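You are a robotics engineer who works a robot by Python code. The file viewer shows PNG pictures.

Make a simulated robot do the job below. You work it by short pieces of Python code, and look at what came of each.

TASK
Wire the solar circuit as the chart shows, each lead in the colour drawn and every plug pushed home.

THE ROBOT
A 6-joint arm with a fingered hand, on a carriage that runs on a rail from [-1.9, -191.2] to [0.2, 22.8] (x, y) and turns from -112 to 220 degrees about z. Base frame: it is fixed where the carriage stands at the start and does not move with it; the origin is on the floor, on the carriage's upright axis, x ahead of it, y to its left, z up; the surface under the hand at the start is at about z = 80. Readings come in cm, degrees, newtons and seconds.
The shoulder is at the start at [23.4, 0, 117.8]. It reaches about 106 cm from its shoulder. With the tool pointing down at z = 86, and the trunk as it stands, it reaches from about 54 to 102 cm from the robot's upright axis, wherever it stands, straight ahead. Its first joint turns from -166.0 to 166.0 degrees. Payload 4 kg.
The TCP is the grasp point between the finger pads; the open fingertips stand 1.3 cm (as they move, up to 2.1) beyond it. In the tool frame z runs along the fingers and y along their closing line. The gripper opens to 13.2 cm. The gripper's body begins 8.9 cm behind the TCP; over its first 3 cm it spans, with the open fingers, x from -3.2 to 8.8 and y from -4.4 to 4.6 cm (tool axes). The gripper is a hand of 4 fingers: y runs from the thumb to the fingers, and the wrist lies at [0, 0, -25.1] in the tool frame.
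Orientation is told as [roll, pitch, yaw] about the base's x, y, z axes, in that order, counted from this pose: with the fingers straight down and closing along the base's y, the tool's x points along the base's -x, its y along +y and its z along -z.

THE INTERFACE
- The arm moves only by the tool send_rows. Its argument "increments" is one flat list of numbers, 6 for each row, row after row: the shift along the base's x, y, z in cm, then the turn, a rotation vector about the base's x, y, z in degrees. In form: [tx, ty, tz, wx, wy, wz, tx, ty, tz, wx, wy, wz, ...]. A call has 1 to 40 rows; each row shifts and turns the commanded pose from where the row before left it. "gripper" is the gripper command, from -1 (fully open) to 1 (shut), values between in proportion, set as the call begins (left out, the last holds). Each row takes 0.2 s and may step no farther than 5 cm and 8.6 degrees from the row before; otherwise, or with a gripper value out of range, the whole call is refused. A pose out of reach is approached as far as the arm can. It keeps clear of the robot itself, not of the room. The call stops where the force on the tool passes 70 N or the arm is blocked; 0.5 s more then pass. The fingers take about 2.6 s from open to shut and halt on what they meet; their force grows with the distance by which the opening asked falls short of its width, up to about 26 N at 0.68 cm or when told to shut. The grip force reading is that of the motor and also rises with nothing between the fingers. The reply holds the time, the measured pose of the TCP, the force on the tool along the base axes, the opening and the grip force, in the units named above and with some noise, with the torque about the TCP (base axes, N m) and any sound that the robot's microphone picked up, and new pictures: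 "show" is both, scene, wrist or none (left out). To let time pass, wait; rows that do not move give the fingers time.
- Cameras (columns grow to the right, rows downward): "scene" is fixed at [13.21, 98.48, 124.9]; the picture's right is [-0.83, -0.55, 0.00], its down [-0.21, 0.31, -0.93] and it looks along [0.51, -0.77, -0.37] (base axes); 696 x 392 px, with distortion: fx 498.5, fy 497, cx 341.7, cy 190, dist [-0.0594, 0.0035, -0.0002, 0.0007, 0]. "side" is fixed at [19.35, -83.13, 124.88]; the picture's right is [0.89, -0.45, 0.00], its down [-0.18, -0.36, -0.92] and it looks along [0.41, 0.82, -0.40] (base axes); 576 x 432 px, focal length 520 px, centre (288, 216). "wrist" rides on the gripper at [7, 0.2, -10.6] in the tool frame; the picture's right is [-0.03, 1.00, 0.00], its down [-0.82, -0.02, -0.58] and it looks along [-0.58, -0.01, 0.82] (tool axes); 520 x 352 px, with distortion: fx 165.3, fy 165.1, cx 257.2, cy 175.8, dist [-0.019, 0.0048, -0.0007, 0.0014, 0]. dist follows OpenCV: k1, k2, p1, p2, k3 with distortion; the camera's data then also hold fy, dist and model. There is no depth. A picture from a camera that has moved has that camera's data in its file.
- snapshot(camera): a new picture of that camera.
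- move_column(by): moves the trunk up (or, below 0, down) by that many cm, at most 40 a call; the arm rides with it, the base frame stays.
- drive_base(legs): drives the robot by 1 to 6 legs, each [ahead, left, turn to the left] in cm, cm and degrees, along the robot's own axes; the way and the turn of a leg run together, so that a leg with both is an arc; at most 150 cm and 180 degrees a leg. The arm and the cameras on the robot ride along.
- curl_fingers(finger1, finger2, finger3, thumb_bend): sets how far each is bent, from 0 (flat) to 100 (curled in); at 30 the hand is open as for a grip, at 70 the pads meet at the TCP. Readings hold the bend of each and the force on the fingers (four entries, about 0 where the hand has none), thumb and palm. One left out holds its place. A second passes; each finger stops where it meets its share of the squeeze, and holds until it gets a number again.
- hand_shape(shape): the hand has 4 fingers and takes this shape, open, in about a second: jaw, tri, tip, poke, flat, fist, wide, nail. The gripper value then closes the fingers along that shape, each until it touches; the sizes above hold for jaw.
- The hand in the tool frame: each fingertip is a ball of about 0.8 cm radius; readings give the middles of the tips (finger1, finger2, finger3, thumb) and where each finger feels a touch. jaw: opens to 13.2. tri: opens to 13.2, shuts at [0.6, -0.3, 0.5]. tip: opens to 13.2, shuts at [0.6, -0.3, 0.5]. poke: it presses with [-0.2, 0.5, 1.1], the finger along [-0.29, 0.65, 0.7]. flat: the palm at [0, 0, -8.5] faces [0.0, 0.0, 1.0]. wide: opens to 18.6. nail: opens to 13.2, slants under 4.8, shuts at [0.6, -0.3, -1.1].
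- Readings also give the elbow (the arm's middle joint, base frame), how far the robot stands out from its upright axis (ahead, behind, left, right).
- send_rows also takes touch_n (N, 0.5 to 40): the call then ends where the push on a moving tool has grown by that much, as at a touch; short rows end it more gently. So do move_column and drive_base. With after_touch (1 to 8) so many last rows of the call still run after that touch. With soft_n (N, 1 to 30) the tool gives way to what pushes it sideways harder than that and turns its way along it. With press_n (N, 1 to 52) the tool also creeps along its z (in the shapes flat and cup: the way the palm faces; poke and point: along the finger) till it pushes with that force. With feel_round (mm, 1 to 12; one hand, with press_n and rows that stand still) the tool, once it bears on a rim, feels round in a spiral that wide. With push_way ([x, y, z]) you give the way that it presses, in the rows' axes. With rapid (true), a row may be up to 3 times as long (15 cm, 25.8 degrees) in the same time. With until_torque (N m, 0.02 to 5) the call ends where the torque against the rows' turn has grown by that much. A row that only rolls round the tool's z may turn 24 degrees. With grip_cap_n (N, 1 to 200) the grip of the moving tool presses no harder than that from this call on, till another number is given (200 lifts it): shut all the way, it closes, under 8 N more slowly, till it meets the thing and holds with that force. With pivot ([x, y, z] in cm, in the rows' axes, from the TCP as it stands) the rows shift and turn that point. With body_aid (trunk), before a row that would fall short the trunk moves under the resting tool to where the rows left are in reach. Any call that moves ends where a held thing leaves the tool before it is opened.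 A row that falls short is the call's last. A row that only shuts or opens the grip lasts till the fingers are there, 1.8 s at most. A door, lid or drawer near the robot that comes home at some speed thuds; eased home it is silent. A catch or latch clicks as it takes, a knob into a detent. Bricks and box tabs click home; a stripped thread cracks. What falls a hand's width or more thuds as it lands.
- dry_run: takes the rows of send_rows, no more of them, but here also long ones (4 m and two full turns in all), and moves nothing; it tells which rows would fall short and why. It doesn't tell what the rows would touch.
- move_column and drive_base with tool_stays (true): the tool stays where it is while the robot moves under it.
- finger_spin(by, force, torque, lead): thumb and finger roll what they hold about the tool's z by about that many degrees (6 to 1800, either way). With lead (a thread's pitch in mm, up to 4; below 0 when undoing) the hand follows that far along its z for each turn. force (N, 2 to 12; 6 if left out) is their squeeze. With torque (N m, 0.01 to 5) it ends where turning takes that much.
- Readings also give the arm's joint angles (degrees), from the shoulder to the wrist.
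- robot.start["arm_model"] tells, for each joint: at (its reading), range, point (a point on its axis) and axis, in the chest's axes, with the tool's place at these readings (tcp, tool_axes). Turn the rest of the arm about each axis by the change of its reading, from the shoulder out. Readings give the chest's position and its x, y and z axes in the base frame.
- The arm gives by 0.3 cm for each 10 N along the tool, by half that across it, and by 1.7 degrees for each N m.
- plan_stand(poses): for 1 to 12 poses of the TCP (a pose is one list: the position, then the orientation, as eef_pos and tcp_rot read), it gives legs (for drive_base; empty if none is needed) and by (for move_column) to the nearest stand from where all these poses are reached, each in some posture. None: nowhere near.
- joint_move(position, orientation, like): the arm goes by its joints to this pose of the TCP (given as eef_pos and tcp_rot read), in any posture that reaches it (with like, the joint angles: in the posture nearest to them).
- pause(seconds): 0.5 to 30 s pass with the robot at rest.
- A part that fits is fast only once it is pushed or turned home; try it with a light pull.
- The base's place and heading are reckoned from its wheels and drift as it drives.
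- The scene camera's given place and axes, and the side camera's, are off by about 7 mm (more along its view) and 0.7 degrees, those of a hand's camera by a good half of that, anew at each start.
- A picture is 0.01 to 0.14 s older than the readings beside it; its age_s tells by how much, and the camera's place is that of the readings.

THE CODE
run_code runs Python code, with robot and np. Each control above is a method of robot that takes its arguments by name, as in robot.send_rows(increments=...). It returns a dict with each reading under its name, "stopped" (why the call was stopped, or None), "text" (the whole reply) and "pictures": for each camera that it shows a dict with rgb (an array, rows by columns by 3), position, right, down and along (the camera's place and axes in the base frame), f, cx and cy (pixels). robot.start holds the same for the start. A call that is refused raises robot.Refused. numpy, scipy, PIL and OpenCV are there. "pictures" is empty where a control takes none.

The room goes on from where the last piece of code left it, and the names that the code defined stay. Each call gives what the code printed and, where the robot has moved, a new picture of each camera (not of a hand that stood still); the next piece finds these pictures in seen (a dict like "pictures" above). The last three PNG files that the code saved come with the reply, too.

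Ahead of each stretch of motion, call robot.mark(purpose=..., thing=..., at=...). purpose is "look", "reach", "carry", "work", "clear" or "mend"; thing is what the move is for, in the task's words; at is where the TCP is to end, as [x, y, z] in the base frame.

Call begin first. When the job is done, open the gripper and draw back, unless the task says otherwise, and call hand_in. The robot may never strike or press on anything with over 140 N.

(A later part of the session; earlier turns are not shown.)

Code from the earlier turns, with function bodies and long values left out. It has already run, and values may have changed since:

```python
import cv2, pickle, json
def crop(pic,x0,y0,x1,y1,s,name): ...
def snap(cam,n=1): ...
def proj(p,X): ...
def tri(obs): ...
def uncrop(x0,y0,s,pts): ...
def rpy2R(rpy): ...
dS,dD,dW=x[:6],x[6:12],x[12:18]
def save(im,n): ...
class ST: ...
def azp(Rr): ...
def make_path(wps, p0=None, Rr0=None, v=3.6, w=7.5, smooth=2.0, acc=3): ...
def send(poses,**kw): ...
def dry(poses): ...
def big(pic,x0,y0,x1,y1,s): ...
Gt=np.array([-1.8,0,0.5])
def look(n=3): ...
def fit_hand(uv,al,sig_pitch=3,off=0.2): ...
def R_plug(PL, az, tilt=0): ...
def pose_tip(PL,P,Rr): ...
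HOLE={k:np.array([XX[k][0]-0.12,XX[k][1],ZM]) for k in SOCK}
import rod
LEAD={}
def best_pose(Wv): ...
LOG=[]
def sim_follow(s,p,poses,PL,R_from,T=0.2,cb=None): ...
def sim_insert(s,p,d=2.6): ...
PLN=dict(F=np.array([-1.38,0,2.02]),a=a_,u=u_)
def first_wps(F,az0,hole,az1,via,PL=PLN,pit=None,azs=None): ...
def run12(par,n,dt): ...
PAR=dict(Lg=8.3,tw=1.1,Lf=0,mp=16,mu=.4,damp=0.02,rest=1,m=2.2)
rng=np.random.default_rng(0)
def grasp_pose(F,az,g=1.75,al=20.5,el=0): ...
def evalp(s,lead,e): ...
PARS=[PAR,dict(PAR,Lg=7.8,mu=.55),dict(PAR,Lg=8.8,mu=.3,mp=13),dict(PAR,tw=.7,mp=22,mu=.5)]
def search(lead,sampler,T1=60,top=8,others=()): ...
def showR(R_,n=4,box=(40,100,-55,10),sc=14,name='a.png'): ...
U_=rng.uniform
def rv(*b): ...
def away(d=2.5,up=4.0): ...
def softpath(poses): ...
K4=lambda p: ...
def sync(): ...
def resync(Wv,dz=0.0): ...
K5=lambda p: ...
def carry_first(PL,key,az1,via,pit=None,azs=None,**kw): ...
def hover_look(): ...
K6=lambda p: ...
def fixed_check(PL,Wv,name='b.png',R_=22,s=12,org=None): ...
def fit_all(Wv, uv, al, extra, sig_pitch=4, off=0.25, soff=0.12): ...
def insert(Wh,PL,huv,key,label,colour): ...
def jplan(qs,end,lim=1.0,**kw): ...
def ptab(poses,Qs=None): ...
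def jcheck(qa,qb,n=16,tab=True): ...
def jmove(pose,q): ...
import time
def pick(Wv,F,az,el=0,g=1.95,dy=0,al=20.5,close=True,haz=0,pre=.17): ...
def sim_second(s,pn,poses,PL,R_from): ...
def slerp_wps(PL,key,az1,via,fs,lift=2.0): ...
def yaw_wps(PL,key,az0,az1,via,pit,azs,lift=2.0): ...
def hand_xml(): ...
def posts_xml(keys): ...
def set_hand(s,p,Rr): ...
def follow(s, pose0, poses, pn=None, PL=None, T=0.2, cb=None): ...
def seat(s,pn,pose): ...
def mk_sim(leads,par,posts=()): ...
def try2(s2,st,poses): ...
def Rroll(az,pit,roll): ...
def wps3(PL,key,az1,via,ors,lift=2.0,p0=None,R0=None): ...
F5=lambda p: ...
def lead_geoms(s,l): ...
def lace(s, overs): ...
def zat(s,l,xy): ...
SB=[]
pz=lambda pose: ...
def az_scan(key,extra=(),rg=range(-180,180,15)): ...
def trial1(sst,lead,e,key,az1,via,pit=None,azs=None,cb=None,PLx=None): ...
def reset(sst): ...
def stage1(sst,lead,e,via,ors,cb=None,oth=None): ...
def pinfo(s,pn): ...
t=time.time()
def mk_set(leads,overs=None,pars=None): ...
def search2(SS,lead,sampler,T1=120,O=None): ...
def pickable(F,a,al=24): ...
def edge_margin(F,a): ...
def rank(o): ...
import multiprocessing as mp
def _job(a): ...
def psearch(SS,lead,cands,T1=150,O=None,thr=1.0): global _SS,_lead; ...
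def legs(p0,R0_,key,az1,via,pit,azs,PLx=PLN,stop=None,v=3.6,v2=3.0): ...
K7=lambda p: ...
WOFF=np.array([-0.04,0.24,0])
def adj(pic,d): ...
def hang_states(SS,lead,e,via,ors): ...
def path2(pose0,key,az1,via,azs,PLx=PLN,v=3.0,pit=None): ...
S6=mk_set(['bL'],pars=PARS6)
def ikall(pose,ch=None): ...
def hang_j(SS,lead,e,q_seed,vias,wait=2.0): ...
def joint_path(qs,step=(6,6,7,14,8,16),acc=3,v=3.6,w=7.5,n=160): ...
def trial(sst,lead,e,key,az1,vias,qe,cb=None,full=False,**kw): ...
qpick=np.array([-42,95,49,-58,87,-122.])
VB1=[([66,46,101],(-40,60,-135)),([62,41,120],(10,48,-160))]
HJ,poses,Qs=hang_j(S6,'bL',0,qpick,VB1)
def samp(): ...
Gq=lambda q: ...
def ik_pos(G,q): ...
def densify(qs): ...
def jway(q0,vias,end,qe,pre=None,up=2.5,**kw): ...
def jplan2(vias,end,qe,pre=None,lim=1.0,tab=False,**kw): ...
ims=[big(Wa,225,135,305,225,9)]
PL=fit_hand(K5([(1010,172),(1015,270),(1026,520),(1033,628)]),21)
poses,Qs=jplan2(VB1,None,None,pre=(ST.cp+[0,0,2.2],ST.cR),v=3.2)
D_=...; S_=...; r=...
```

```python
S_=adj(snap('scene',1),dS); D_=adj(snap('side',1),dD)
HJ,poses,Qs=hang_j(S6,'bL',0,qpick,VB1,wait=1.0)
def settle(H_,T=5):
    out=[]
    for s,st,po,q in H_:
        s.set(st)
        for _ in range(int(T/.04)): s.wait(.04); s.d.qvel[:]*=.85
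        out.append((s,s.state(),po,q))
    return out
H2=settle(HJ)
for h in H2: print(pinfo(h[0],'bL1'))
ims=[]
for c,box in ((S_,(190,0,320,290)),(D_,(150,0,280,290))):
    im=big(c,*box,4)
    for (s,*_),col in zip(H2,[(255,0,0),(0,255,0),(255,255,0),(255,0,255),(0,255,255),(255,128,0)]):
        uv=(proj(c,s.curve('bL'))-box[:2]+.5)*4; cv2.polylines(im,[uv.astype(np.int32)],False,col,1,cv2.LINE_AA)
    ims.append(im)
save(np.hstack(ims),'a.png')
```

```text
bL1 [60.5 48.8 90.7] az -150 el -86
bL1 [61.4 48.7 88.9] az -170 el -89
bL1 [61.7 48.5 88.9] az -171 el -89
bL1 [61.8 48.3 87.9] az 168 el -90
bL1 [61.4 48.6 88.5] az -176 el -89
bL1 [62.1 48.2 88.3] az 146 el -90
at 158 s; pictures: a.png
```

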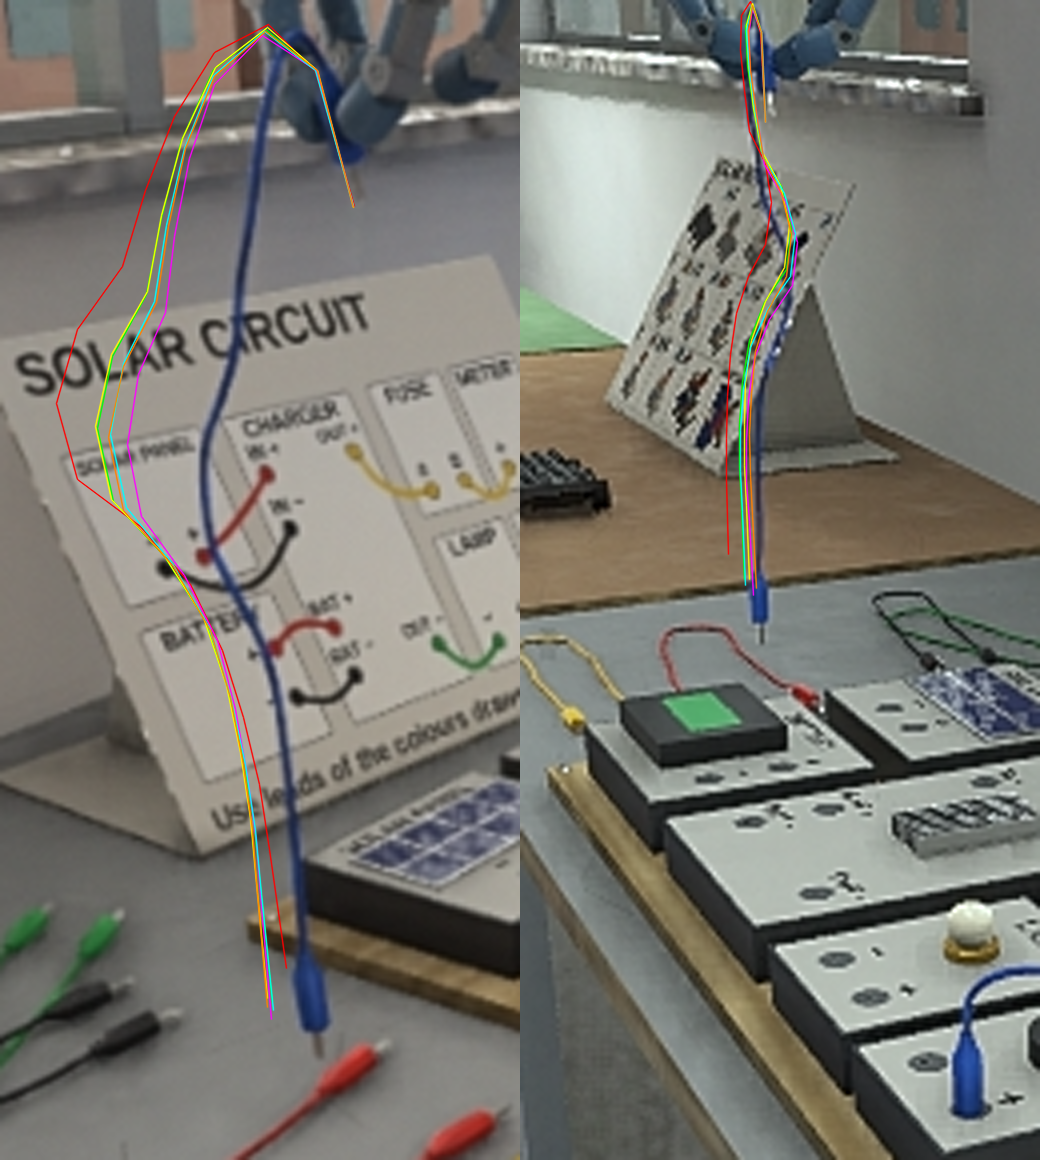

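```python
S_=adj(snap('scene',3),dS); D_=adj(snap('side',3),dD); Wt=look(2)
def blue_mask(c):
    a=c['rgbf']; return (a[...,2]-np.maximum(a[...,0],a[...,1]))
def trace_rows(c,rows,x0,x1,start):
    M=blue_mask(c); out=[]; x=start
    for v in rows:
        lo,hi=int(x-4),int(x+5); w=np.clip(M[v,lo:hi]-np.median(M[v,lo-4:hi+4])-4,0,None)
        if w.sum()>5: x=(w*np.arange(lo,hi)).sum()/w.sum(); out.append((x,v))
    return np.array(out)
tS=trace_rows(S_,range(14,256,2),0,0,257.5); tD=trace_rows(D_,range(24,154,2),0,0,206)
ims=[]
for c,box,tr in ((S_,(190,0,320,290),tS),(D_,(150,0,280,290),tD)):
    im=big(c,*box,4)
    for u in (tr-box[:2]+.5)*4: cv2.circle(im,tuple(map(int,u)),1,(255,255,0),-1)
    ims.append(im)
save(np.hstack(ims),'a.png'); crop(S_,240,0,300,60,16,'b.png')
```

```text
at 158 s; pictures: a.png, b.png
```

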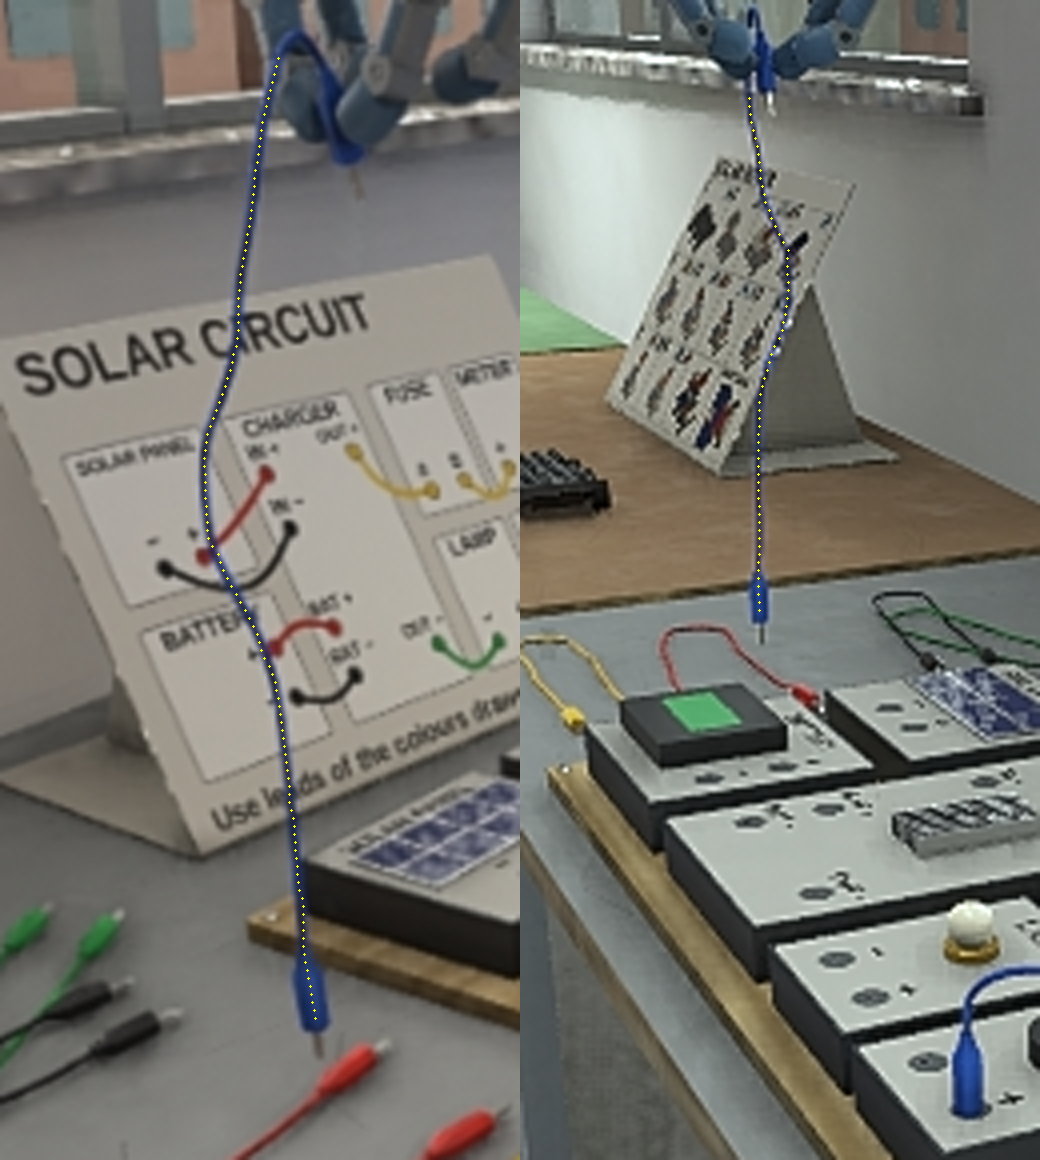

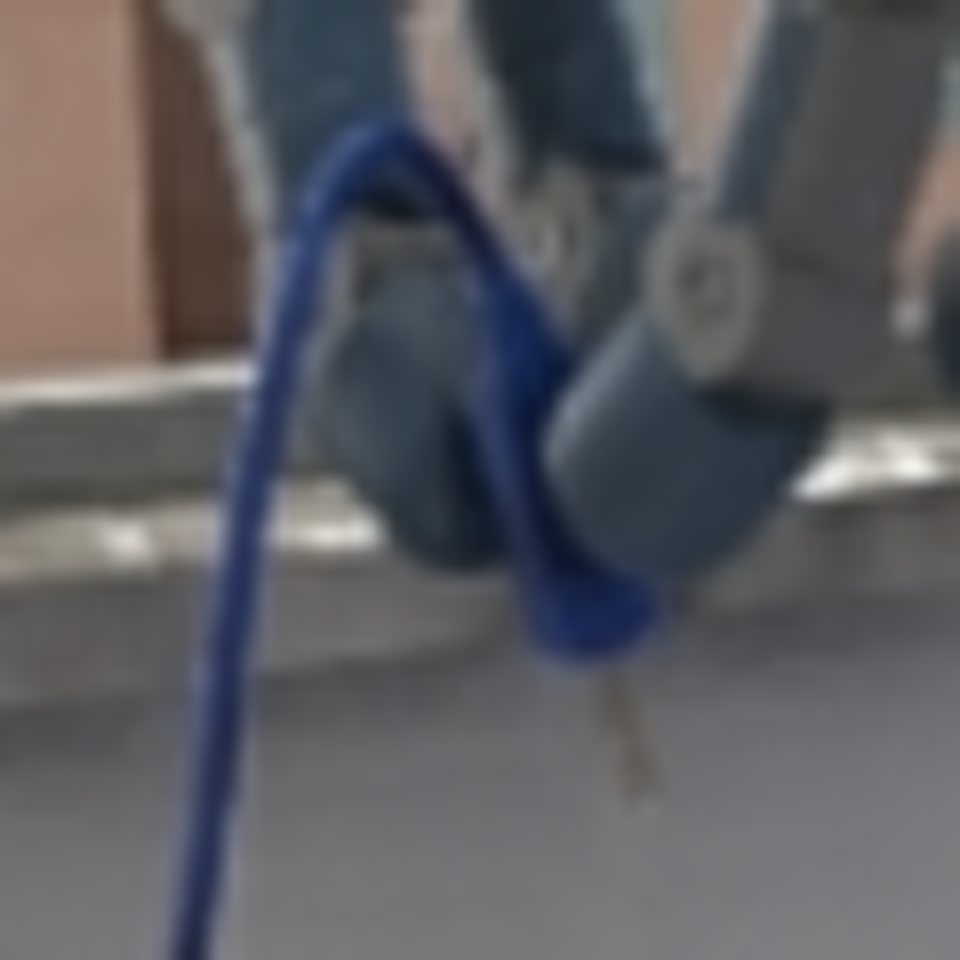

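```python
def cdist2(uv,tr):
    t=np.linspace(0,len(uv)-1,400); U_d=np.c_[np.interp(t,np.arange(len(uv)),uv[:,0]),np.interp(t,np.arange(len(uv)),uv[:,1])]
    return np.linalg.norm(tr[:,None]-U_d[None],axis=2).min(1)
tipS=uncrop(190,0,4,(321,1055)); tipD=uncrop(150,0,4,(761-520,643)); topS=uncrop(240,0,16,(385,135))
Ttip=tri([S_,D_],[tipS,tipD]) if True else None; print('hanging tip',Ttip)
pb,Rb=best_pose(Wt); pb=pb-WOFF*0
def hang_fit(par,n=15):
    s=rod.Sim({'bL':LEAD['bL']},par,n=n,dt=0.004); F,a=s.plug('bL0'); az0=np.degrees(np.arctan2(a[1],a[0])); p0,R0_=grasp_pose(F,az0,al=22)
    s.hold('bL0'); poses=make_path([(p0+[0,0,20],R0_),(pb,Rb)],p0,R0_,v=5,w=12); sim_follow(s,'bL0',poses,PL,R0_)
    for _ in range(80): s.wait(.04); s.d.qvel[:]*=.8
    C=s.curve('bL'); eS=cdist2(proj(S_,C),np.r_[tS,[topS]]); eD=cdist2(proj(D_,C),tD)
    return C,np.sqrt(np.mean(eS**2)),np.sqrt(np.mean(eD**2))
t=time.time()
for Lg,mpp,m_ in ((8.3,16,2.2),(8.3,60,2.2),(8.3,120,2.2),(8.3,240,2.2),(6,16,2.2),(6,60,2.2),(5,16,2.2),(4,16,2.2),(5,40,4),(8.3,160,4)):
    C,eS,eD=hang_fit(dict(PAR,Lg=Lg,mp=mpp,m=m_)); print(Lg,mpp,m_,'%.1f %.1f'%(eS,eD),C[-1].round(1))
print(time.time()-t)
```

```text
Traceback (most recent call last):
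  File "code124", line 5, in <module>
    Ttip=tri([S_,D_],[tipS,tipD]) if True else None; print('hanging tip',Ttip)
         ~~~^^^^^^^^^^^^^^^^^^^^^
TypeError: tri() takes 1 positional argument but 2 were given
at 158 s; pictures: none, as the robot has not moved
```

```python
Ttip=tri([(S_,tipS),(D_,tipD)]); print('hanging tip',Ttip)
pb,Rb=best_pose(Wt)
def hang_fit(par,n=15):
    s=rod.Sim({'bL':LEAD['bL']},par,n=n,dt=0.004); F,a=s.plug('bL0'); az0=np.degrees(np.arctan2(a[1],a[0])); p0,R0_=grasp_pose(F,az0,al=22)
    s.hold('bL0'); poses=make_path([(p0+[0,0,20],R0_),(pb,Rb)],p0,R0_,v=5,w=12); sim_follow(s,'bL0',poses,PL,R0_)
    for _ in range(80): s.wait(.04); s.d.qvel[:]*=.8
    C=s.curve('bL'); eS=cdist2(proj(S_,C),np.r_[tS,[topS]]); eD=cdist2(proj(D_,C),tD)
    return C,np.sqrt(np.mean(eS**2)),np.sqrt(np.mean(eD**2))
t=time.time()
for Lg,mpp,m_ in ((8.3,16,2.2),(8.3,60,2.2),(8.3,120,2.2),(8.3,240,2.2),(6,16,2.2),(6,60,2.2),(5,16,2.2),(4,16,2.2),(5,40,4),(8.3,160,4)):
    C,eS,eD=hang_fit(dict(PAR,Lg=Lg,mp=mpp,m=m_)); print(Lg,mpp,m_,'%.1f %.1f'%(eS,eD),C[-1].round(1))
print(time.time()-t)
```

```text
hanging tip (array([61.43, 46.  , 83.59]), [array([0.05, 0.08]), array([ 0.03, -0.05])])
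8.3 16 2.2 16.5 4.1 [61.5 48.5 87.5]
8.3 60 2.2 7.7 2.8 [63.1 46.9 84.4]
8.3 120 2.2 4.0 3.4 [63.1 45.8 82.8]
8.3 240 2.2 6.8 4.3 [63.  44.7 81.3]
6 16 2.2 3.9 2.4 [62.7 46.2 83.4]
6 60 2.2 6.0 4.1 [62.9 44.9 81.5]
5 16 2.2 5.4 3.3 [62.7 45.1 81.8]
4 16 2.2 11.0 4.3 [62.7 43.9 80.5]
5 40 4 6.0 3.7 [62.9 45.  82.4]
8.3 160 4 4.5 3.5 [63.1 45.6 83.7]
7.723706007003784
at 158 s; pictures: none, as the robot has not moved
```

```python
for l in LOG:
    if 'eef_pos' in l and l['time']<72: Rr=rpy2R(l['tcp_rot']); print(l['time'],np.round(np.array(l['eef_pos'])+Rr@Gt,1),np.round(azp(Rr)),l['bend'][1:3])
```

```text
46.8 [ 62.7 -18.4  87.3] [ 71. 114.] [69.0, 69.0]
47.8 [ 62.6 -18.4  87.3] [ 71. 114.] [64.0, 64.0]
52.3 [ 55.3 -26.3  83.8] [150.  21.] [64.0, 64.0]
53.4 [ 53.3 -25.1  81.5] [148.  21.] [64.0, 64.0]
54.4 [ 53.4 -25.2  81.5] [148.  21.] [64.0, 64.0]
55.6 [ 53.5 -26.2  81.1] [149.  20.] [64.0, 64.0]
56.9 [ 53.5 -26.3  80.8] [149.  20.] [64.0, 64.0]
58.0 [ 52.9 -26.   80.7] [151.  20.] [64.0, 64.0]
59.2 [ 52.9 -26.   80.8] [151.  20.] [67.0, 70.0]
64.5 [ 48.  -17.8  88.2] [ 25. 112.] [67.0, 70.0]
66.1 [ 48.1 -17.8  86.8] [ 25. 114.] [67.0, 70.0]
67.2 [ 48.1 -17.8  86.1] [ 25. 114.] [68.0, 71.0]
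68.2 [ 48.  -17.7  86.1] [ 25. 114.] [64.0, 64.0]
69.5 [ 47.7 -17.9  87.8] [ 25. 112.] [64.0, 64.0]
70.6 [ 47.7 -17.9  87.8] [ 25. 112.] [68.0, 69.0]
at 158 s; pictures: none, as the robot has not moved
```

```python
def pmap(fn,items,T1=1e9):
    ctx=mp.get_context('fork'); q=ctx.Queue(); t=time.time(); out=[]
    def work(k):
        for c in items[k::2]:
            if time.time()-t>T1: break
            try: q.put((c,fn(c)))
            except Exception as e: q.put((c,None))
        q.put(None)
    ps=[ctx.Process(target=work,args=(k,)) for k in range(2)]
    for p_ in ps: p_.start()
    done=0
    while done<2:
        x=q.get(timeout=200)
        if x is None: done+=1
        elif x[1] is not None: out.append(x)
    for p_ in ps: p_.join()
    return out
def fit_eval(par):
    sc,C1,arch,Cv=run12(par,15,0.004); C,eS,eD=hang_fit(par); eh=np.linalg.norm(C[-1]-Ttip[0])
    s=rod.Sim({'yR':LEAD['yR']},par,n=15,dt=0.004); F,a=s.plug('yR1'); az0=np.degrees(np.arctan2(a[1],a[0]))
    (p0,R0_),wps=first_wps(F,az0,HOLE['fB']-WOFF,120.,[[80.4,-22.8,96.2],[75.0,-5.6,94.8]]); poses=make_path(wps,p0,R0_)
    s.hold('yR1'); sim_follow(s,'yR1',poses,PLN,R0_); s.wait(.6); sim_insert(s,'yR1'); F,a=s.plug('yR0')
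    ey=np.linalg.norm(F[:2]-[86.4,-26.93]); ea=abs((np.degrees(np.arctan2(a[1],a[0]))+24.6+180)%360-180)
    v=np.array([sc[0],sc[1],np.linalg.norm(sc[2]),arch,eS/7,eD/4,eh/2,ey/3,ea/20]); return float(np.sum(np.log(1+v**2))),v.round(2)
def rp(): 
    Lg=U_(5,10); return dict(Lg=round(Lg,2),tw=round(np.exp(U_(-1,.7)),2),Lf=round(float(rng.choice([0,0,U_(0,3)])),2),mp=round(max(5,Lg**3/np.exp(U_(1.2,2.3))-20),1),mu=round(np.exp(U_(np.log(.15),np.log(1))),2),damp=round(float(rng.choice([.02,.05,.1])),3),rest=1,m=round(U_(1,3),2))
print(fit_eval(PAR),fit_eval(PARS[2]))
FO=pmap(fit_eval,[rp() for _ in range(800)],480); FO.sort(key=lambda a:a[1][0]); print(len(FO))
for c,v in FO[:16]: print({k:float(x) for k,x in c.items()},'%.2f'%v[0],v[1])
```

```text
(8.019125327919681, array([0.53, 0.86, 1.91, 0.34, 2.36, 1.03, 2.31, 1.42, 0.1 ])) (13.607230670388928, array([0.5 , 1.18, 3.27, 1.61, 2.7 , 1.91, 3.14, 2.71, 0.93]))
219
{'Lg': 8.04, 'tw': 1.07, 'Lf': 1.39, 'mp': 68.8, 'mu': 0.18, 'damp': 0.05, 'rest': 1.0, 'm': 2.8} 4.21 [0.95 0.78 1.   0.36 0.92 0.75 0.97 0.84 0.16]
{'Lg': 8.25, 'tw': 0.41, 'Lf': 0.0, 'mp': 47.8, 'mu': 0.24, 'damp': 0.02, 'rest': 1.0, 'm': 1.49} 5.11 [0.84 0.85 1.8  0.66 1.06 0.6  0.81 0.97 0.06]
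{'Lg': 9.04, 'tw': 0.74, 'Lf': 0.0, 'mp': 56.5, 'mu': 0.21, 'damp': 0.05, 'rest': 1.0, 'm': 1.04} 5.34 [0.57 0.96 1.43 0.29 0.93 0.76 0.8  1.51 0.75]
{'Lg': 8.11, 'tw': 0.94, 'Lf': 0.0, 'mp': 69.1, 'mu': 0.68, 'damp': 0.1, 'rest': 1.0, 'm': 1.9} 5.45 [1.01 0.84 3.26 0.5  0.73 0.73 0.82 0.39 0.14]
{'Lg': 8.19, 'tw': 1.53, 'Lf': 0.0, 'mp': 141.8, 'mu': 0.35, 'damp': 0.1, 'rest': 1.0, 'm': 2.82} 5.53 [0.91 0.84 2.67 0.63 0.61 0.88 0.89 0.6  0.46]
{'Lg': 8.16, 'tw': 0.52, 'Lf': 0.0, 'mp': 60.6, 'mu': 0.24, 'damp': 0.05, 'rest': 1.0, 'm': 1.78} 5.55 [0.96 0.79 2.58 0.54 0.87 0.74 0.85 0.86 0.12]
{'Lg': 7.92, 'tw': 0.77, 'Lf': 2.5, 'mp': 114.3, 'mu': 0.76, 'damp': 0.05, 'rest': 1.0, 'm': 2.68} 5.57 [1.16 0.77 3.15 0.54 0.59 0.86 0.88 0.44 0.1 ]
{'Lg': 8.51, 'tw': 1.09, 'Lf': 0.0, 'mp': 94.3, 'mu': 0.32, 'damp': 0.02, 'rest': 1.0, 'm': 1.93} 5.58 [0.8  0.81 3.   0.67 0.68 0.81 0.87 0.52 0.5 ]
{'Lg': 8.19, 'tw': 1.03, 'Lf': 2.46, 'mp': 118.2, 'mu': 0.4, 'damp': 0.1, 'rest': 1.0, 'm': 2.66} 5.74 [1.   0.79 3.37 0.46 0.61 0.85 0.86 0.41 0.57]
{'Lg': 8.03, 'tw': 0.43, 'Lf': 0.0, 'mp': 70.1, 'mu': 0.21, 'damp': 0.02, 'rest': 1.0, 'm': 1.83} 5.82 [1.08 0.78 2.35 0.61 0.7  0.84 0.88 1.19 0.03]
{'Lg': 8.31, 'tw': 0.63, 'Lf': 0.74, 'mp': 44.4, 'mu': 0.31, 'damp': 0.05, 'rest': 1.0, 'm': 1.44} 5.82 [0.81 0.89 2.92 0.6  1.14 0.69 0.88 0.52 0.39]
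{'Lg': 7.5, 'tw': 0.75, 'Lf': 0.0, 'mp': 57.1, 'mu': 0.25, 'damp': 0.02, 'rest': 1.0, 'm': 1.93} 5.91 [1.01 0.83 3.11 1.   0.63 0.81 0.85 0.51 0.07]
{'Lg': 6.3, 'tw': 0.38, 'Lf': 0.0, 'mp': 54.5, 'mu': 0.25, 'damp': 0.1, 'rest': 1.0, 'm': 2.86} 5.96 [1.13 0.75 2.41 1.47 0.6  0.82 0.89 0.46 0.1 ]
{'Lg': 8.09, 'tw': 0.49, 'Lf': 0.0, 'mp': 100.2, 'mu': 0.54, 'damp': 0.1, 'rest': 1.0, 'm': 2.71} 5.97 [1.05 0.88 3.62 0.55 0.65 0.81 0.84 0.63 0.09]
{'Lg': 8.09, 'tw': 0.41, 'Lf': 0.34, 'mp': 77.8, 'mu': 0.18, 'damp': 0.05, 'rest': 1.0, 'm': 1.22} 6.00 [0.88 0.93 1.37 0.97 0.47 0.96 1.17 1.34 0.63]
{'Lg': 7.45, 'tw': 0.76, 'Lf': 0.0, 'mp': 78.7, 'mu': 0.76, 'damp': 0.05, 'rest': 1.0, 'm': 2.42} 6.04 [1.46 0.94 2.91 0.9  0.58 0.81 0.85 0.28 0.1 ]
at 158 s; pictures: none, as the robot has not moved
```

```python
mkp=lambda Lg,mp_,mu,tw,damp,m,Lf=0: dict(Lg=Lg,tw=tw,Lf=Lf,mp=mp_,mu=mu,damp=damp,rest=1,m=m)
PARS6=[mkp(8.2,100,.35,1.1,.05,2.2),mkp(8.1,70,.2,1,.05,2.5),mkp(8.1,70,.7,.9,.08,1.9),mkp(8.2,50,.27,.6,.03,1.5),mkp(8,115,.6,.8,.05,2.6,2),mkp(8.5,90,.25,1.3,.03,2)]
PARS=PARS6[:4]; PAR=PARS6[0]
def mk_sim(leads,par,posts=()):
    return rod.Sim({l:LEAD[l] for l in leads},par,n=14,dt=0.004,extra=hand_xml()+posts_xml(posts))
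S6=mk_set(['bL'],pars=PARS6); HJ,poses,Qs=hang_j(S6,'bL',0,qpick,VB1,wait=1.0); H2=settle(HJ,3)
for h in H2: print(pinfo(h[0],'bL1'),h[0].curve('bL')[-1].round(1))
QE={}
for key,azs in (('lamp+',(-120,-150,180,150,120,90)),('snd-',(150,120,90))):
    for a in azs: QE[key,a]=ikall(pose_tip(PLN,HOLE[key]+[0,0,1],R_plug(PLN,a)))[1].round(0).tolist(); print(key,a,QE[key,a])
def samp():
    key,az1=list(QE)[rng.integers(len(QE))]; qe=QE[key,az1]; w0=H2[0][3][3:]; w1=np.array(qe[3:]); f1=U_(.15,.6); f2=U_(.65,1); x=U_(48,72); h=HOLE[key]
    return dict(e=0,key=key,az1=az1,qe=qe,v=round(U_(2.2,3.2),1),vias=[(rv((x-2,x+2),(4,26),(110,121)),(w0+(w1-w0)*f1).round(0).tolist()),(rv(((x+48)/2-4,(x+48)/2+4),(h[1]-2,h[1]+12),(96,108)),(w0+(w1-w0)*f2).round(0).tolist())])
OB5=psearch(H2,'bL',[samp() for _ in range(1500)],500); showR(OB5,8,(38,85,-35,45),13)
```

```text
bL1 [62.9 46.2 84.3] az -9 el -89 [62.9 46.2 82.7]
bL1 [62.9 46.8 85.5] az -9 el -89 [63.  46.8 83.9]
bL1 [62.9 46.6 84.6] az -8 el -89 [62.9 46.6 83. ]
bL1 [62.7 46.9 84.8] az -1 el -89 [62.8 46.9 83.2]
bL1 [62.9 46.  84.3] az -9 el -89 [62.9 46.  82.7]
bL1 [63.  46.5 84.6] az -9 el -89 [63.  46.5 83. ]
lamp+ -120 [51.0, 60.0, 109.0, -132.0, -26.0, -67.0]
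lamp+ -150 [51.0, 59.0, 119.0, -89.0, -20.0, -82.0]
lamp+ 180 [48.0, 58.0, 127.0, -40.0, -24.0, -99.0]
lamp+ 150 [40.0, 58.0, 131.0, -7.0, -29.0, -93.0]
lamp+ 120 [32.0, 58.0, 129.0, 21.0, -27.0, -82.0]
lamp+ 90 [26.0, 58.0, 123.0, 60.0, -21.0, -86.0]
snd- 150 [47.0, 58.0, 124.0, -16.0, -23.0, -92.0]
snd- 120 [40.0, 58.0, 124.0, 19.0, -22.0, -88.0]
snd- 90 [34.0, 59.0, 118.0, 64.0, -19.0, -98.0]
955 tried; all good 34
0 2.96 {'e': 0, 'key': 'lamp+', 'az1': 180, 'qe': [48.0, 58.0, 127.0, -40.0, -24.0, -99.0], 'v': 3.2, 'vias': [([50.4, 10.4, 120.0], [-8.0, 22.0, -138.0]), ([53.6, -0.8, 103.0], [-34.0, -15.0, -106.0])]} 24
     F [57.02 16.09 84.64] az 97 el -3 clr (1.37, 'box9') soft 7.4 apex [62.76 -4.16 85.64]
     F [52.87 15.49 84.65] az 102 el -0 clr (1.02, 'box9') soft 6.5 apex [60.86 -3.95 84.6 ]
     F [57.82 16.05 84.64] az 93 el -4 clr (1.22, 'box9') soft 7.7 apex [62.5  -4.41 85.78]
     F [53.67 15.96 84.65] az 52 el -0 clr (1.9, 'box9') soft 12.9 apex [38.62  2.05 82.66]
     F [57.89 16.25 84.64] az 100 el -2 clr (1.18, 'box9') soft 7.2 apex [62.5  -4.47 85.69]
     F [53.16 16.16 84.63] az 56 el 0 clr (2.05, 'box9') soft 11.7 apex [38.45  1.85 83.7 ]
1 2.88 {'e': 0, 'key': 'lamp+', 'az1': 120, 'qe': [32.0, 58.0, 129.0, 21.0, -27.0, -82.0], 'v': 2.3, 'vias': [([63.8, 4.3, 118.0], [12.0, 36.0, -147.0]), ([58.9, -8.7, 96.1], [17.0, -2.0, -108.0])]} 35
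     F [67.41 15.42 84.62] az 63 el -0 clr (1.57, 'box9') soft 8.9 apex [63.27 -4.59 86.21]
     F [65.44 14.57 84.64] az 74 el 0 clr (0.77, 'box9') soft 6.1 apex [63.3  -6.04 86.22]
     F [68.2  15.77 84.62] az 60 el -0 clr (1.6, 'box9') soft 10.1 apex [63.13 -3.93 86.25]
     F [66.4  15.51 84.64] az 68 el -0 clr (1.37, 'box9') soft 7.9 apex [63.6  -4.76 86.34]
     F [67.84 15.83 84.65] az 66 el 0 clr (1.63, 'box9') soft 8.3 apex [62.67 -4.13 86.28]
     F [66.44 15.03 84.64] az 68 el 0 clr (1.26, 'box9') soft 7.7 apex [63.52 -5.27 86.2 ]
2 2.82 {'e': 0, 'key': 'lamp+', 'az1': -120, 'qe': [51.0, 60.0, 109.0, -132.0, -26.0, -67.0], 'v': 3.2, 'vias': [([47.1, 13.4, 119.2], [-37.0, 23.0, -129.0]), ([45.5, 0.8, 100.6], [-85.0, -2.0, -98.0])]} 24
     F [50.69 27.11 86.14] az 89 el 0 clr (8.87, 'box11') soft 16.4 apex [55.35  6.54 85.12]
     F [48.21 21.19 84.63] az 98 el 0 clr (2.99, 'box8') soft 11.0 apex [57.76  3.07 85.88]
     F [51.63 29.79 86.13] az 88 el 0 clr (9, '') soft 19.0 apex [54.18  8.49 85.25]
     F [49.71 25.35 86.14] az 91 el -0 clr (8.07, 'plug lamp+') soft 14.8 apex [56.15  5.72 85.7 ]
     F [52.2  30.03 86.15] az 85 el 0 clr (9, '') soft 19.2 apex [53.73  8.55 85.91]
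     F [47.81 20.62 84.63] az 104 el 0 clr (3.21, 'box9') soft 11.5 apex [58.23  2.7  85.85]
3 2.52 {'e': 0, 'key': 'lamp+', 'az1': -120, 'qe': [51.0, 60.0, 109.0, -132.0, -26.0, -67.0], 'v': 2.5, 'vias': [([49.5, 19.3, 111.5], [-60.0, 12.0, -114.0]), ([51.2, -0.3, 104.5], [-91.0, -5.0, -94.0])]} 29
     F [52.94 26.71 86.15] az 84 el 0 clr (8.76, 'box11') soft 16.2 apex [55.82  5.86 85.1 ]
     F [49.76 21.54 84.62] az 101 el -0 clr (2.52, 'box8') soft 12.4 apex [59.29  3.1  86.63]
     F [55.37 29.03 86.14] az 79 el 0 clr (9, '') soft 18.7 apex [55.14  7.67 84.84]
     F [49.06 20.45 84.64] az 68 el -0 clr (3.49, 'box8') soft 13.0 apex [38.92  2.84 81.59]
     F [53.14 29.42 86.14] az 81 el -0 clr (9, '') soft 18.8 apex [47.56  9.99 90.7 ]
     F [49.72 20.48 84.64] az 104 el -0 clr (2.65, 'box9') soft 11.8 apex [59.85  2.26 86.45]
4 2.48 {'e': 0, 'key': 'lamp+', 'az1': 150, 'qe': [40.0, 58.0, 131.0, -7.0, -29.0, -93.0], 'v': 2.6, 'vias': [([47.1, 24.0, 117.3], [1.0, 5.0, -123.0]), ([52.1, -2.3, 96.1], [-5.0, -19.0, -102.0])]} 28
     F [52.22 26.99 86.19] az 79 el 0 clr (9, '') soft 16.6 apex [43.61  8.44 89.62]
     F [51.62 19.92 84.66] az 99 el 1 clr (2.14, 'box9') soft 11.0 apex [60.47  1.65 87.19]
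     F [54.08 29.77 86.12] az 81 el 0 clr (9, '') soft 19.2 apex [49.95  9.82 90.9 ]
     F [48.03 16.56 84.64] az 117 el 0 clr (2.01, 'box9') soft 8.9 apex [61.2   0.9  86.41]
     F [53.96 29.48 86.12] az 81 el 0 clr (9, '') soft 18.9 apex [49.62  9.56 90.95]
     F [50.51 20.96 84.62] az 67 el -0 clr (2.58, 'box8') soft 13.2 apex [39.36  3.3  83.8 ]
5 2.47 {'e': 0, 'key': 'lamp+', 'az1': 150, 'qe': [40.0, 58.0, 131.0, -7.0, -29.0, -93.0], 'v': 3.1, 'vias': [([66.1, 11.0, 113.4], [1.0, 8.0, -125.0]), ([56.0, 3.1, 103.0], [-1.0, -4.0, -115.0])]} 23
     F [63.23 25.07 84.63] az 65 el 0 clr (1.8, 'box8') soft 16.6 apex [55.09  8.05 91.89]
     F [62.6  23.19 84.69] az 71 el -0 clr (1.59, 'box9') soft 14.5 apex [59.61  4.65 91.64]
     F [64.92 26.16 84.63] az 65 el 0 clr (2.36, 'box8') soft 18.1 apex [59.05  6.29 88.32]
     F [63.97 20.2  84.65] az 53 el 0 clr (1.17, 'box9') soft 14.0 apex [47.58  8.21 86.26]
     F [63.57 26.7  84.64] az 66 el -0 clr (1.19, 'box8') soft 18.2 apex [55.14  8.36 90.13]
     F [62.13 23.34 84.64] az 60 el 0 clr (1.74, 'box8') soft 15.4 apex [47.62  8.93 87.34]
6 2.44 {'e': 0, 'key': 'lamp+', 'az1': -150, 'qe': [51.0, 59.0, 119.0, -89.0, -20.0, -82.0], 'v': 3.0, 'vias': [([52.5, 5.3, 120.1], [-38.0, 15.0, -122.0]), ([51.1, -8.4, 103.7], [-66.0, -4.0, -100.0])]} 27
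     F [54.17 15.63 84.65] az 55 el -0 clr (1.13, 'box9') soft 11.4 apex [38.23  2.71 84.19]
     F [48.82 15.26 84.6 ] az 115 el -0 clr (1.43, 'box9') soft 7.5 apex [61.24 -1.65 85.22]
     F [55.25 16.27 84.64] az 55 el -0 clr (0.67, 'box9') soft 11.5 apex [39.75  3.28 83.89]
     F [52.33 15.25 84.64] az 55 el 0 clr (2.54, 'box9') soft 11.9 apex [37.99  0.99 81.93]
     F [54.93 16.31 84.65] az 56 el -0 clr (0.78, 'box9') soft 11.2 apex [39.76  2.81 83.95]
     F [47.55 16.71 84.62] az 75 el 0 clr (5.28, 'box9') soft 8.7 apex [38.18 -0.62 81.57]
7 2.44 {'e': 0, 'key': 'lamp+', 'az1': -120, 'qe': [51.0, 60.0, 109.0, -132.0, -26.0, -67.0], 'v': 3.0, 'vias': [([68.0, 4.7, 110.8], [-28.0, 28.0, -135.0]), ([62.8, -1.4, 104.3], [-93.0, -6.0, -92.0])]} 27
     F [64.69 23.83 84.63] az 59 el -0 clr (2.53, 'box9') soft 16.6 apex [59.48  3.59 86.27]
     F [64.26 20.24 84.62] az 65 el -0 clr (1.14, 'box9') soft 12.5 apex [60.79 -0.38 84.92]
     F [64.84 25.87 84.65] az 61 el 0 clr (2.06, 'box8') soft 18.1 apex [58.88  5.48 85.86]
     F [65.02 21.77 84.64] az 62 el -0 clr (1.28, 'box9') soft 14.3 apex [61.42  1.24 85.67]
     F [64.04 26.91 84.65] az 65 el -0 clr (1.45, 'box8') soft 18.5 apex [58.16  6.24 85.8 ]
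     F [65.1  21.26 84.64] az 63 el 0 clr (1.14, 'box9') soft 13.8 apex [60.9   0.69 85.41]
at 158 s; pictures: a.png
```

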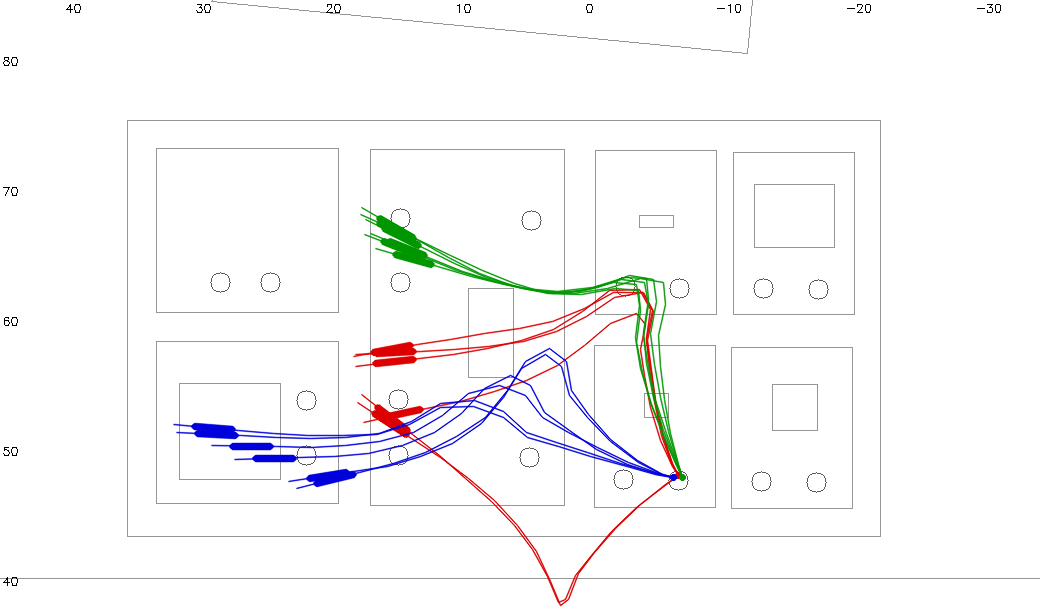

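```python
def samp():
    az1=int(rng.choice([120,120,105])); qe=QE['lamp+',120]; w0=H2[0][3][3:]; w1=np.array(qe[3:]); f1=U_(.15,.4); f2=U_(.7,.9)
    return dict(e=0,key='lamp+',az1=az1,qe=qe,v=round(U_(2.2,2.8),1),vias=[([62.8,30,123],(w0+(w1-w0)*.08).round(0).tolist()),(rv((62,68),(1,11),(117,123)),(w0+(w1-w0)*f1).round(0).tolist()),(rv((56,63),(-12,-4),(95,104)),(w0+(w1-w0)*f2).round(0).tolist())])
OB6=psearch(H2,'bL',[samp() for _ in range(500)],300); showR(OB6,5,(38,85,-35,45),13)
```

```text
378 tried; all good 62
0 3.17 {'e': 0, 'key': 'lamp+', 'az1': 120, 'qe': [32.0, 58.0, 129.0, 21.0, -27.0, -82.0], 'v': 2.4, 'vias': [([62.8, 30, 123], [11.0, 42.0, -154.0]), ([64.1, 3.9, 117.3], [14.0, 23.0, -133.0]), ([62.1, -6.4, 101.7], [18.0, -5.0, -105.0])]} 33
     F [67.82 15.47 84.65] az 61 el 0 clr (1.78, 'box9') soft 9.6 apex [63.26 -4.39 86.2 ]
     F [65.91 14.8  84.64] az 71 el -0 clr (1.05, 'box9') soft 6.8 apex [63.28 -5.69 86.21]
     F [68.7  15.36 84.64] az 58 el 0 clr (1.71, 'box9') soft 10.2 apex [63.19 -4.24 86.25]
     F [66.92 15.49 84.65] az 65 el 0 clr (1.52, 'box9') soft 8.6 apex [63.56 -4.59 86.34]
     F [68.73 15.5  84.63] az 58 el -0 clr (1.63, 'box9') soft 10.3 apex [62.13 -3.71 86.35]
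     F [66.65 15.1  84.63] az 66 el -0 clr (1.31, 'box9') soft 8.1 apex [63.51 -5.14 86.2 ]
1 3.12 {'e': 0, 'key': 'lamp+', 'az1': 120, 'qe': [32.0, 58.0, 129.0, 21.0, -27.0, -82.0], 'v': 2.5, 'vias': [([62.8, 30, 123], [11.0, 42.0, -154.0]), ([65.5, 3.8, 117.3], [13.0, 25.0, -136.0]), ([61.8, -11.1, 97.0], [19.0, -13.0, -96.0])]} 34
     F [68.78 15.26 84.64] az 58 el -0 clr (1.79, 'box9') soft 10.0 apex [63.27 -4.35 86.18]
     F [66.49 14.63 84.64] az 67 el -0 clr (1.21, 'box9') soft 7.6 apex [63.22 -5.63 86.23]
     F [69.49 15.39 84.64] az 56 el -0 clr (1.56, 'box9') soft 10.6 apex [63.14 -3.93 86.24]
     F [67.37 15.45 84.64] az 63 el -0 clr (1.61, 'box9') soft 9.0 apex [63.52 -4.5  86.35]
     F [69.63 15.53 84.65] az 55 el -0 clr (1.45, 'box9') soft 10.8 apex [61.96 -3.26 86.31]
     F [67.43 15.12 84.62] az 36 el -0 clr (1.14, 'box9') soft 14.3 apex [48.    7.59 85.78]
2 3.11 {'e': 0, 'key': 'lamp+', 'az1': 120, 'qe': [32.0, 58.0, 129.0, 21.0, -27.0, -82.0], 'v': 2.3, 'vias': [([62.8, 30, 123], [11.0, 42.0, -154.0]), ([62.9, 5.2, 118.3], [12.0, 35.0, -147.0]), ([56.7, -6.9, 103.6], [19.0, -11.0, -99.0])]} 34
     F [66.66 15.75 84.64] az 68 el -0 clr (1.48, 'box9') soft 8.0 apex [63.34 -4.59 86.19]
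     F [66.42 15.21 84.65] az 67 el -0 clr (1.33, 'box9') soft 8.0 apex [63.05 -5.21 85.98]
     F [67.36 15.88 84.64] az 64 el -0 clr (1.81, 'box9') soft 9.2 apex [63.19 -4.2  86.25]
     F [66.45 15.73 84.65] az 68 el 0 clr (1.46, 'box9') soft 8.0 apex [63.61 -4.56 86.33]
     F [66.97 15.83 84.65] az 64 el 0 clr (1.75, 'box9') soft 9.1 apex [62.81 -4.44 86.  ]
     F [65.97 14.88 84.64] az 70 el -0 clr (1.12, 'box9') soft 7.0 apex [63.55 -5.57 86.21]
3 2.97 {'e': 0, 'key': 'lamp+', 'az1': 120, 'qe': [32.0, 58.0, 129.0, 21.0, -27.0, -82.0], 'v': 2.2, 'vias': [([62.8, 30, 123], [11.0, 42.0, -154.0]), ([64.2, 4.2, 117.7], [13.0, 28.0, -140.0]), ([60.7, -5.0, 95.1], [19.0, -14.0, -95.0])]} 37
     F [68.03 15.53 84.61] az 61 el -0 clr (1.82, 'box9') soft 9.6 apex [63.26 -4.31 86.19]
     F [65.54 14.94 84.62] az 73 el 0 clr (0.94, 'box9') soft 6.3 apex [63.3  -5.68 86.22]
     F [68.84 15.77 84.65] az 60 el 0 clr (1.61, 'box9') soft 9.9 apex [63.22 -3.88 86.23]
     F [67.11 15.42 84.62] az 64 el -0 clr (1.54, 'box9') soft 8.9 apex [63.51 -4.58 86.35]
     F [68.61 15.71 84.65] az 61 el 0 clr (1.74, 'box9') soft 9.4 apex [62.65 -3.92 86.26]
     F [66.44 15.09 84.64] az 68 el 0 clr (1.27, 'box9') soft 7.7 apex [63.52 -5.22 86.21]
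4 2.95 {'e': 0, 'key': 'lamp+', 'az1': 120, 'qe': [32.0, 58.0, 129.0, 21.0, -27.0, -82.0], 'v': 2.5, 'vias': [([62.8, 30, 123], [11.0, 42.0, -154.0]), ([66.8, 2.3, 117.3], [12.0, 32.0, -143.0]), ([62.6, -9.3, 100.2], [19.0, -16.0, -94.0])]} 34
     F [68.68 15.61 84.66] az 59 el 0 clr (1.66, 'box9') soft 10.0 apex [63.54 -4.27 85.95]
     F [67.   14.36 84.63] az 64 el 0 clr (1.21, 'box9') soft 8.1 apex [63.2  -5.71 86.23]
     F [70.05 15.31 84.65] az 53 el 0 clr (1.37, 'box9') soft 11.1 apex [63.24 -3.8  86.21]
     F [68.3  15.56 84.64] az 60 el 0 clr (1.75, 'box9') soft 9.8 apex [63.5  -4.16 86.33]
     F [69.62 15.51 84.64] az 58 el 0 clr (1.64, 'box9') soft 9.9 apex [62.69 -3.82 86.24]
     F [68.36 15.59 84.64] az 36 el 0 clr (1.13, 'box9') soft 14.7 apex [48.97  7.82 86.08]
at 158 s; pictures: a.png
```

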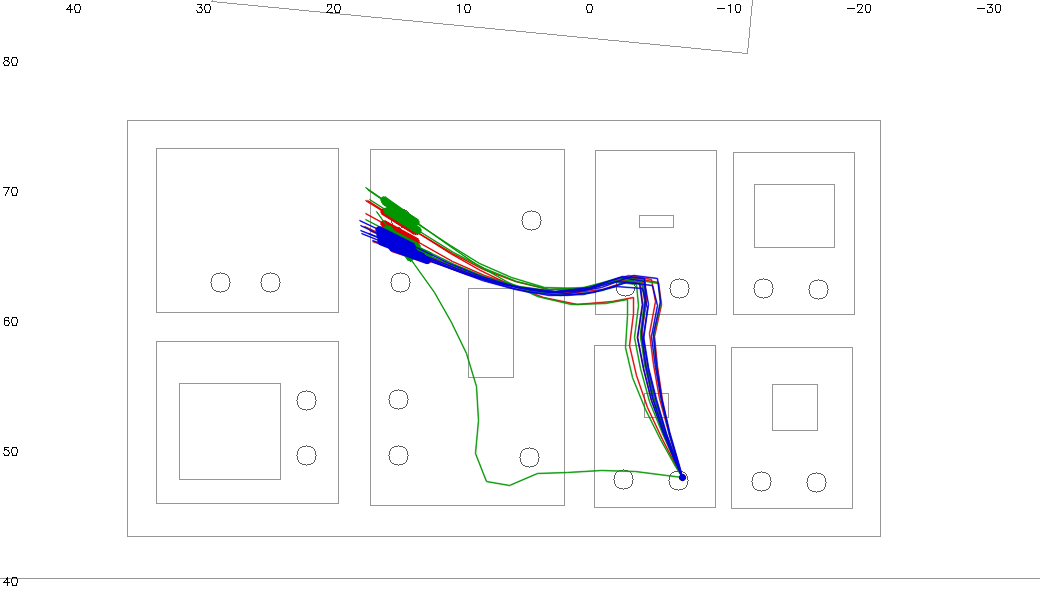

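```python
c=OB6[2][1]; tr=[]; o=trial(H2[0],'bL',cb=lambda s:tr.append((s.plug('bL0')[0].round(0).tolist(),pinfo(s,'bL1'))),**c)
for x in tr[::3]: print(x)
hov=pose_tip(PL,HOLE['lamp+']+[0,0,1.0],R_plug(PL,120))
poses,Qs=jplan2(c['vias'],hov,c['qe'],v=c['v']); r=dry(poses)
if 'every row' in r['text'] and np.abs(Qs[:,4]).min()>0.8:
    robot.mark(purpose='carry',thing='blue plug to the lamp + socket',at=[float(x) for x in hov[0]])
    r=send(poses); Wh=hover_look(); print(r['fingertips'],r.get('touch')); crop(ST.S,300,120,500,240,6,'s.png'); crop(ST.D,190,150,390,290,6,'d.png')
```

```text
([62.0, 40.0, 118.0], 'bL1 [62.9 46.1 84.6] az 86 el -89')
([63.0, 35.0, 120.0], 'bL1 [64.9 39.5 86.2] az 7 el -89')
([63.0, 28.0, 121.0], 'bL1 [65.5 32.3 87. ] az 19 el -90')
([63.0, 21.0, 119.0], 'bL1 [66.7 24.4 85.7] az -43 el -89')
([63.0, 14.0, 118.0], 'bL1 [67.2 21.1 85.7] az 92 el -78')
([63.0, 7.0, 117.0], 'bL1 [67.5 16.8 84.8] az 96 el -79')
([62.0, 2.0, 112.0], 'bL1 [67.6 16.6 84.4] az 87 el -60')
([60.0, -2.0, 108.0], 'bL1 [67.4 16.4 84.5] az 86 el -43')
([58.0, -6.0, 103.0], 'bL1 [66.9 16.1 84.6] az 72 el -9')
([54.0, -7.0, 97.0], 'bL1 [66.9 16.  84.6] az 68 el -0')
([50.0, -8.0, 91.0], 'bL1 [66.6 15.9 84.6] az 66 el -0')
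([48.0, -7.0, 87.0], 'bL1 [66.3 15.9 84.6] az 68 el 0')
rows 34 margin [132.  59.  15. 145.  67.  12.] q6 nearest 0: 2.3 end [ 32.  59. 131.  17. -31. -78.]
close: []
soft [61, 61, 59, 58, 56, 54, 52, 50, 48, 46, 44, 42, 40, 39, 37, 35, 33, 31, 29, 27, 25, 23, 22, 20, 18, 16, 14, 13, 12, 11, 10, 10, 9, 9]
dry: every row is in reach
fingertips at the last pose, as now bent (base frame): [[47.8, -2.5, 88.9], [49.1, -6.3, 88.6], [47.1, -7.5, 88.6], [44.5, -4.5, 88.5]]
t 165.2 stop None pos [47.22, -5.29, 88.28] rot [1.9, -22.8, -60.2] F [0.3, -0.6, -0.9] w 2.31 g 5.6 ff [0.0, 5.9, 5.9, 0.1, 0.0, 0.0] q [32.2, 58.6, 0.0, 130.7, 17.0, -31.6, -78.4]
   err [-0.05 -0.    0.04] [-0.3   0.06  0.53]
[[1.79, 1.7, -1.34], [-1.77, 0.91, 0.47], [-1.77, -1.25, 0.39], [1.87, -2.0, -1.12]] [None, [-1.88, 0.49, 0.44], [-1.84, -0.7, 0.38], None]
at 165 s; pictures: scene, wrist, side, a.png, s.png, d.png
```

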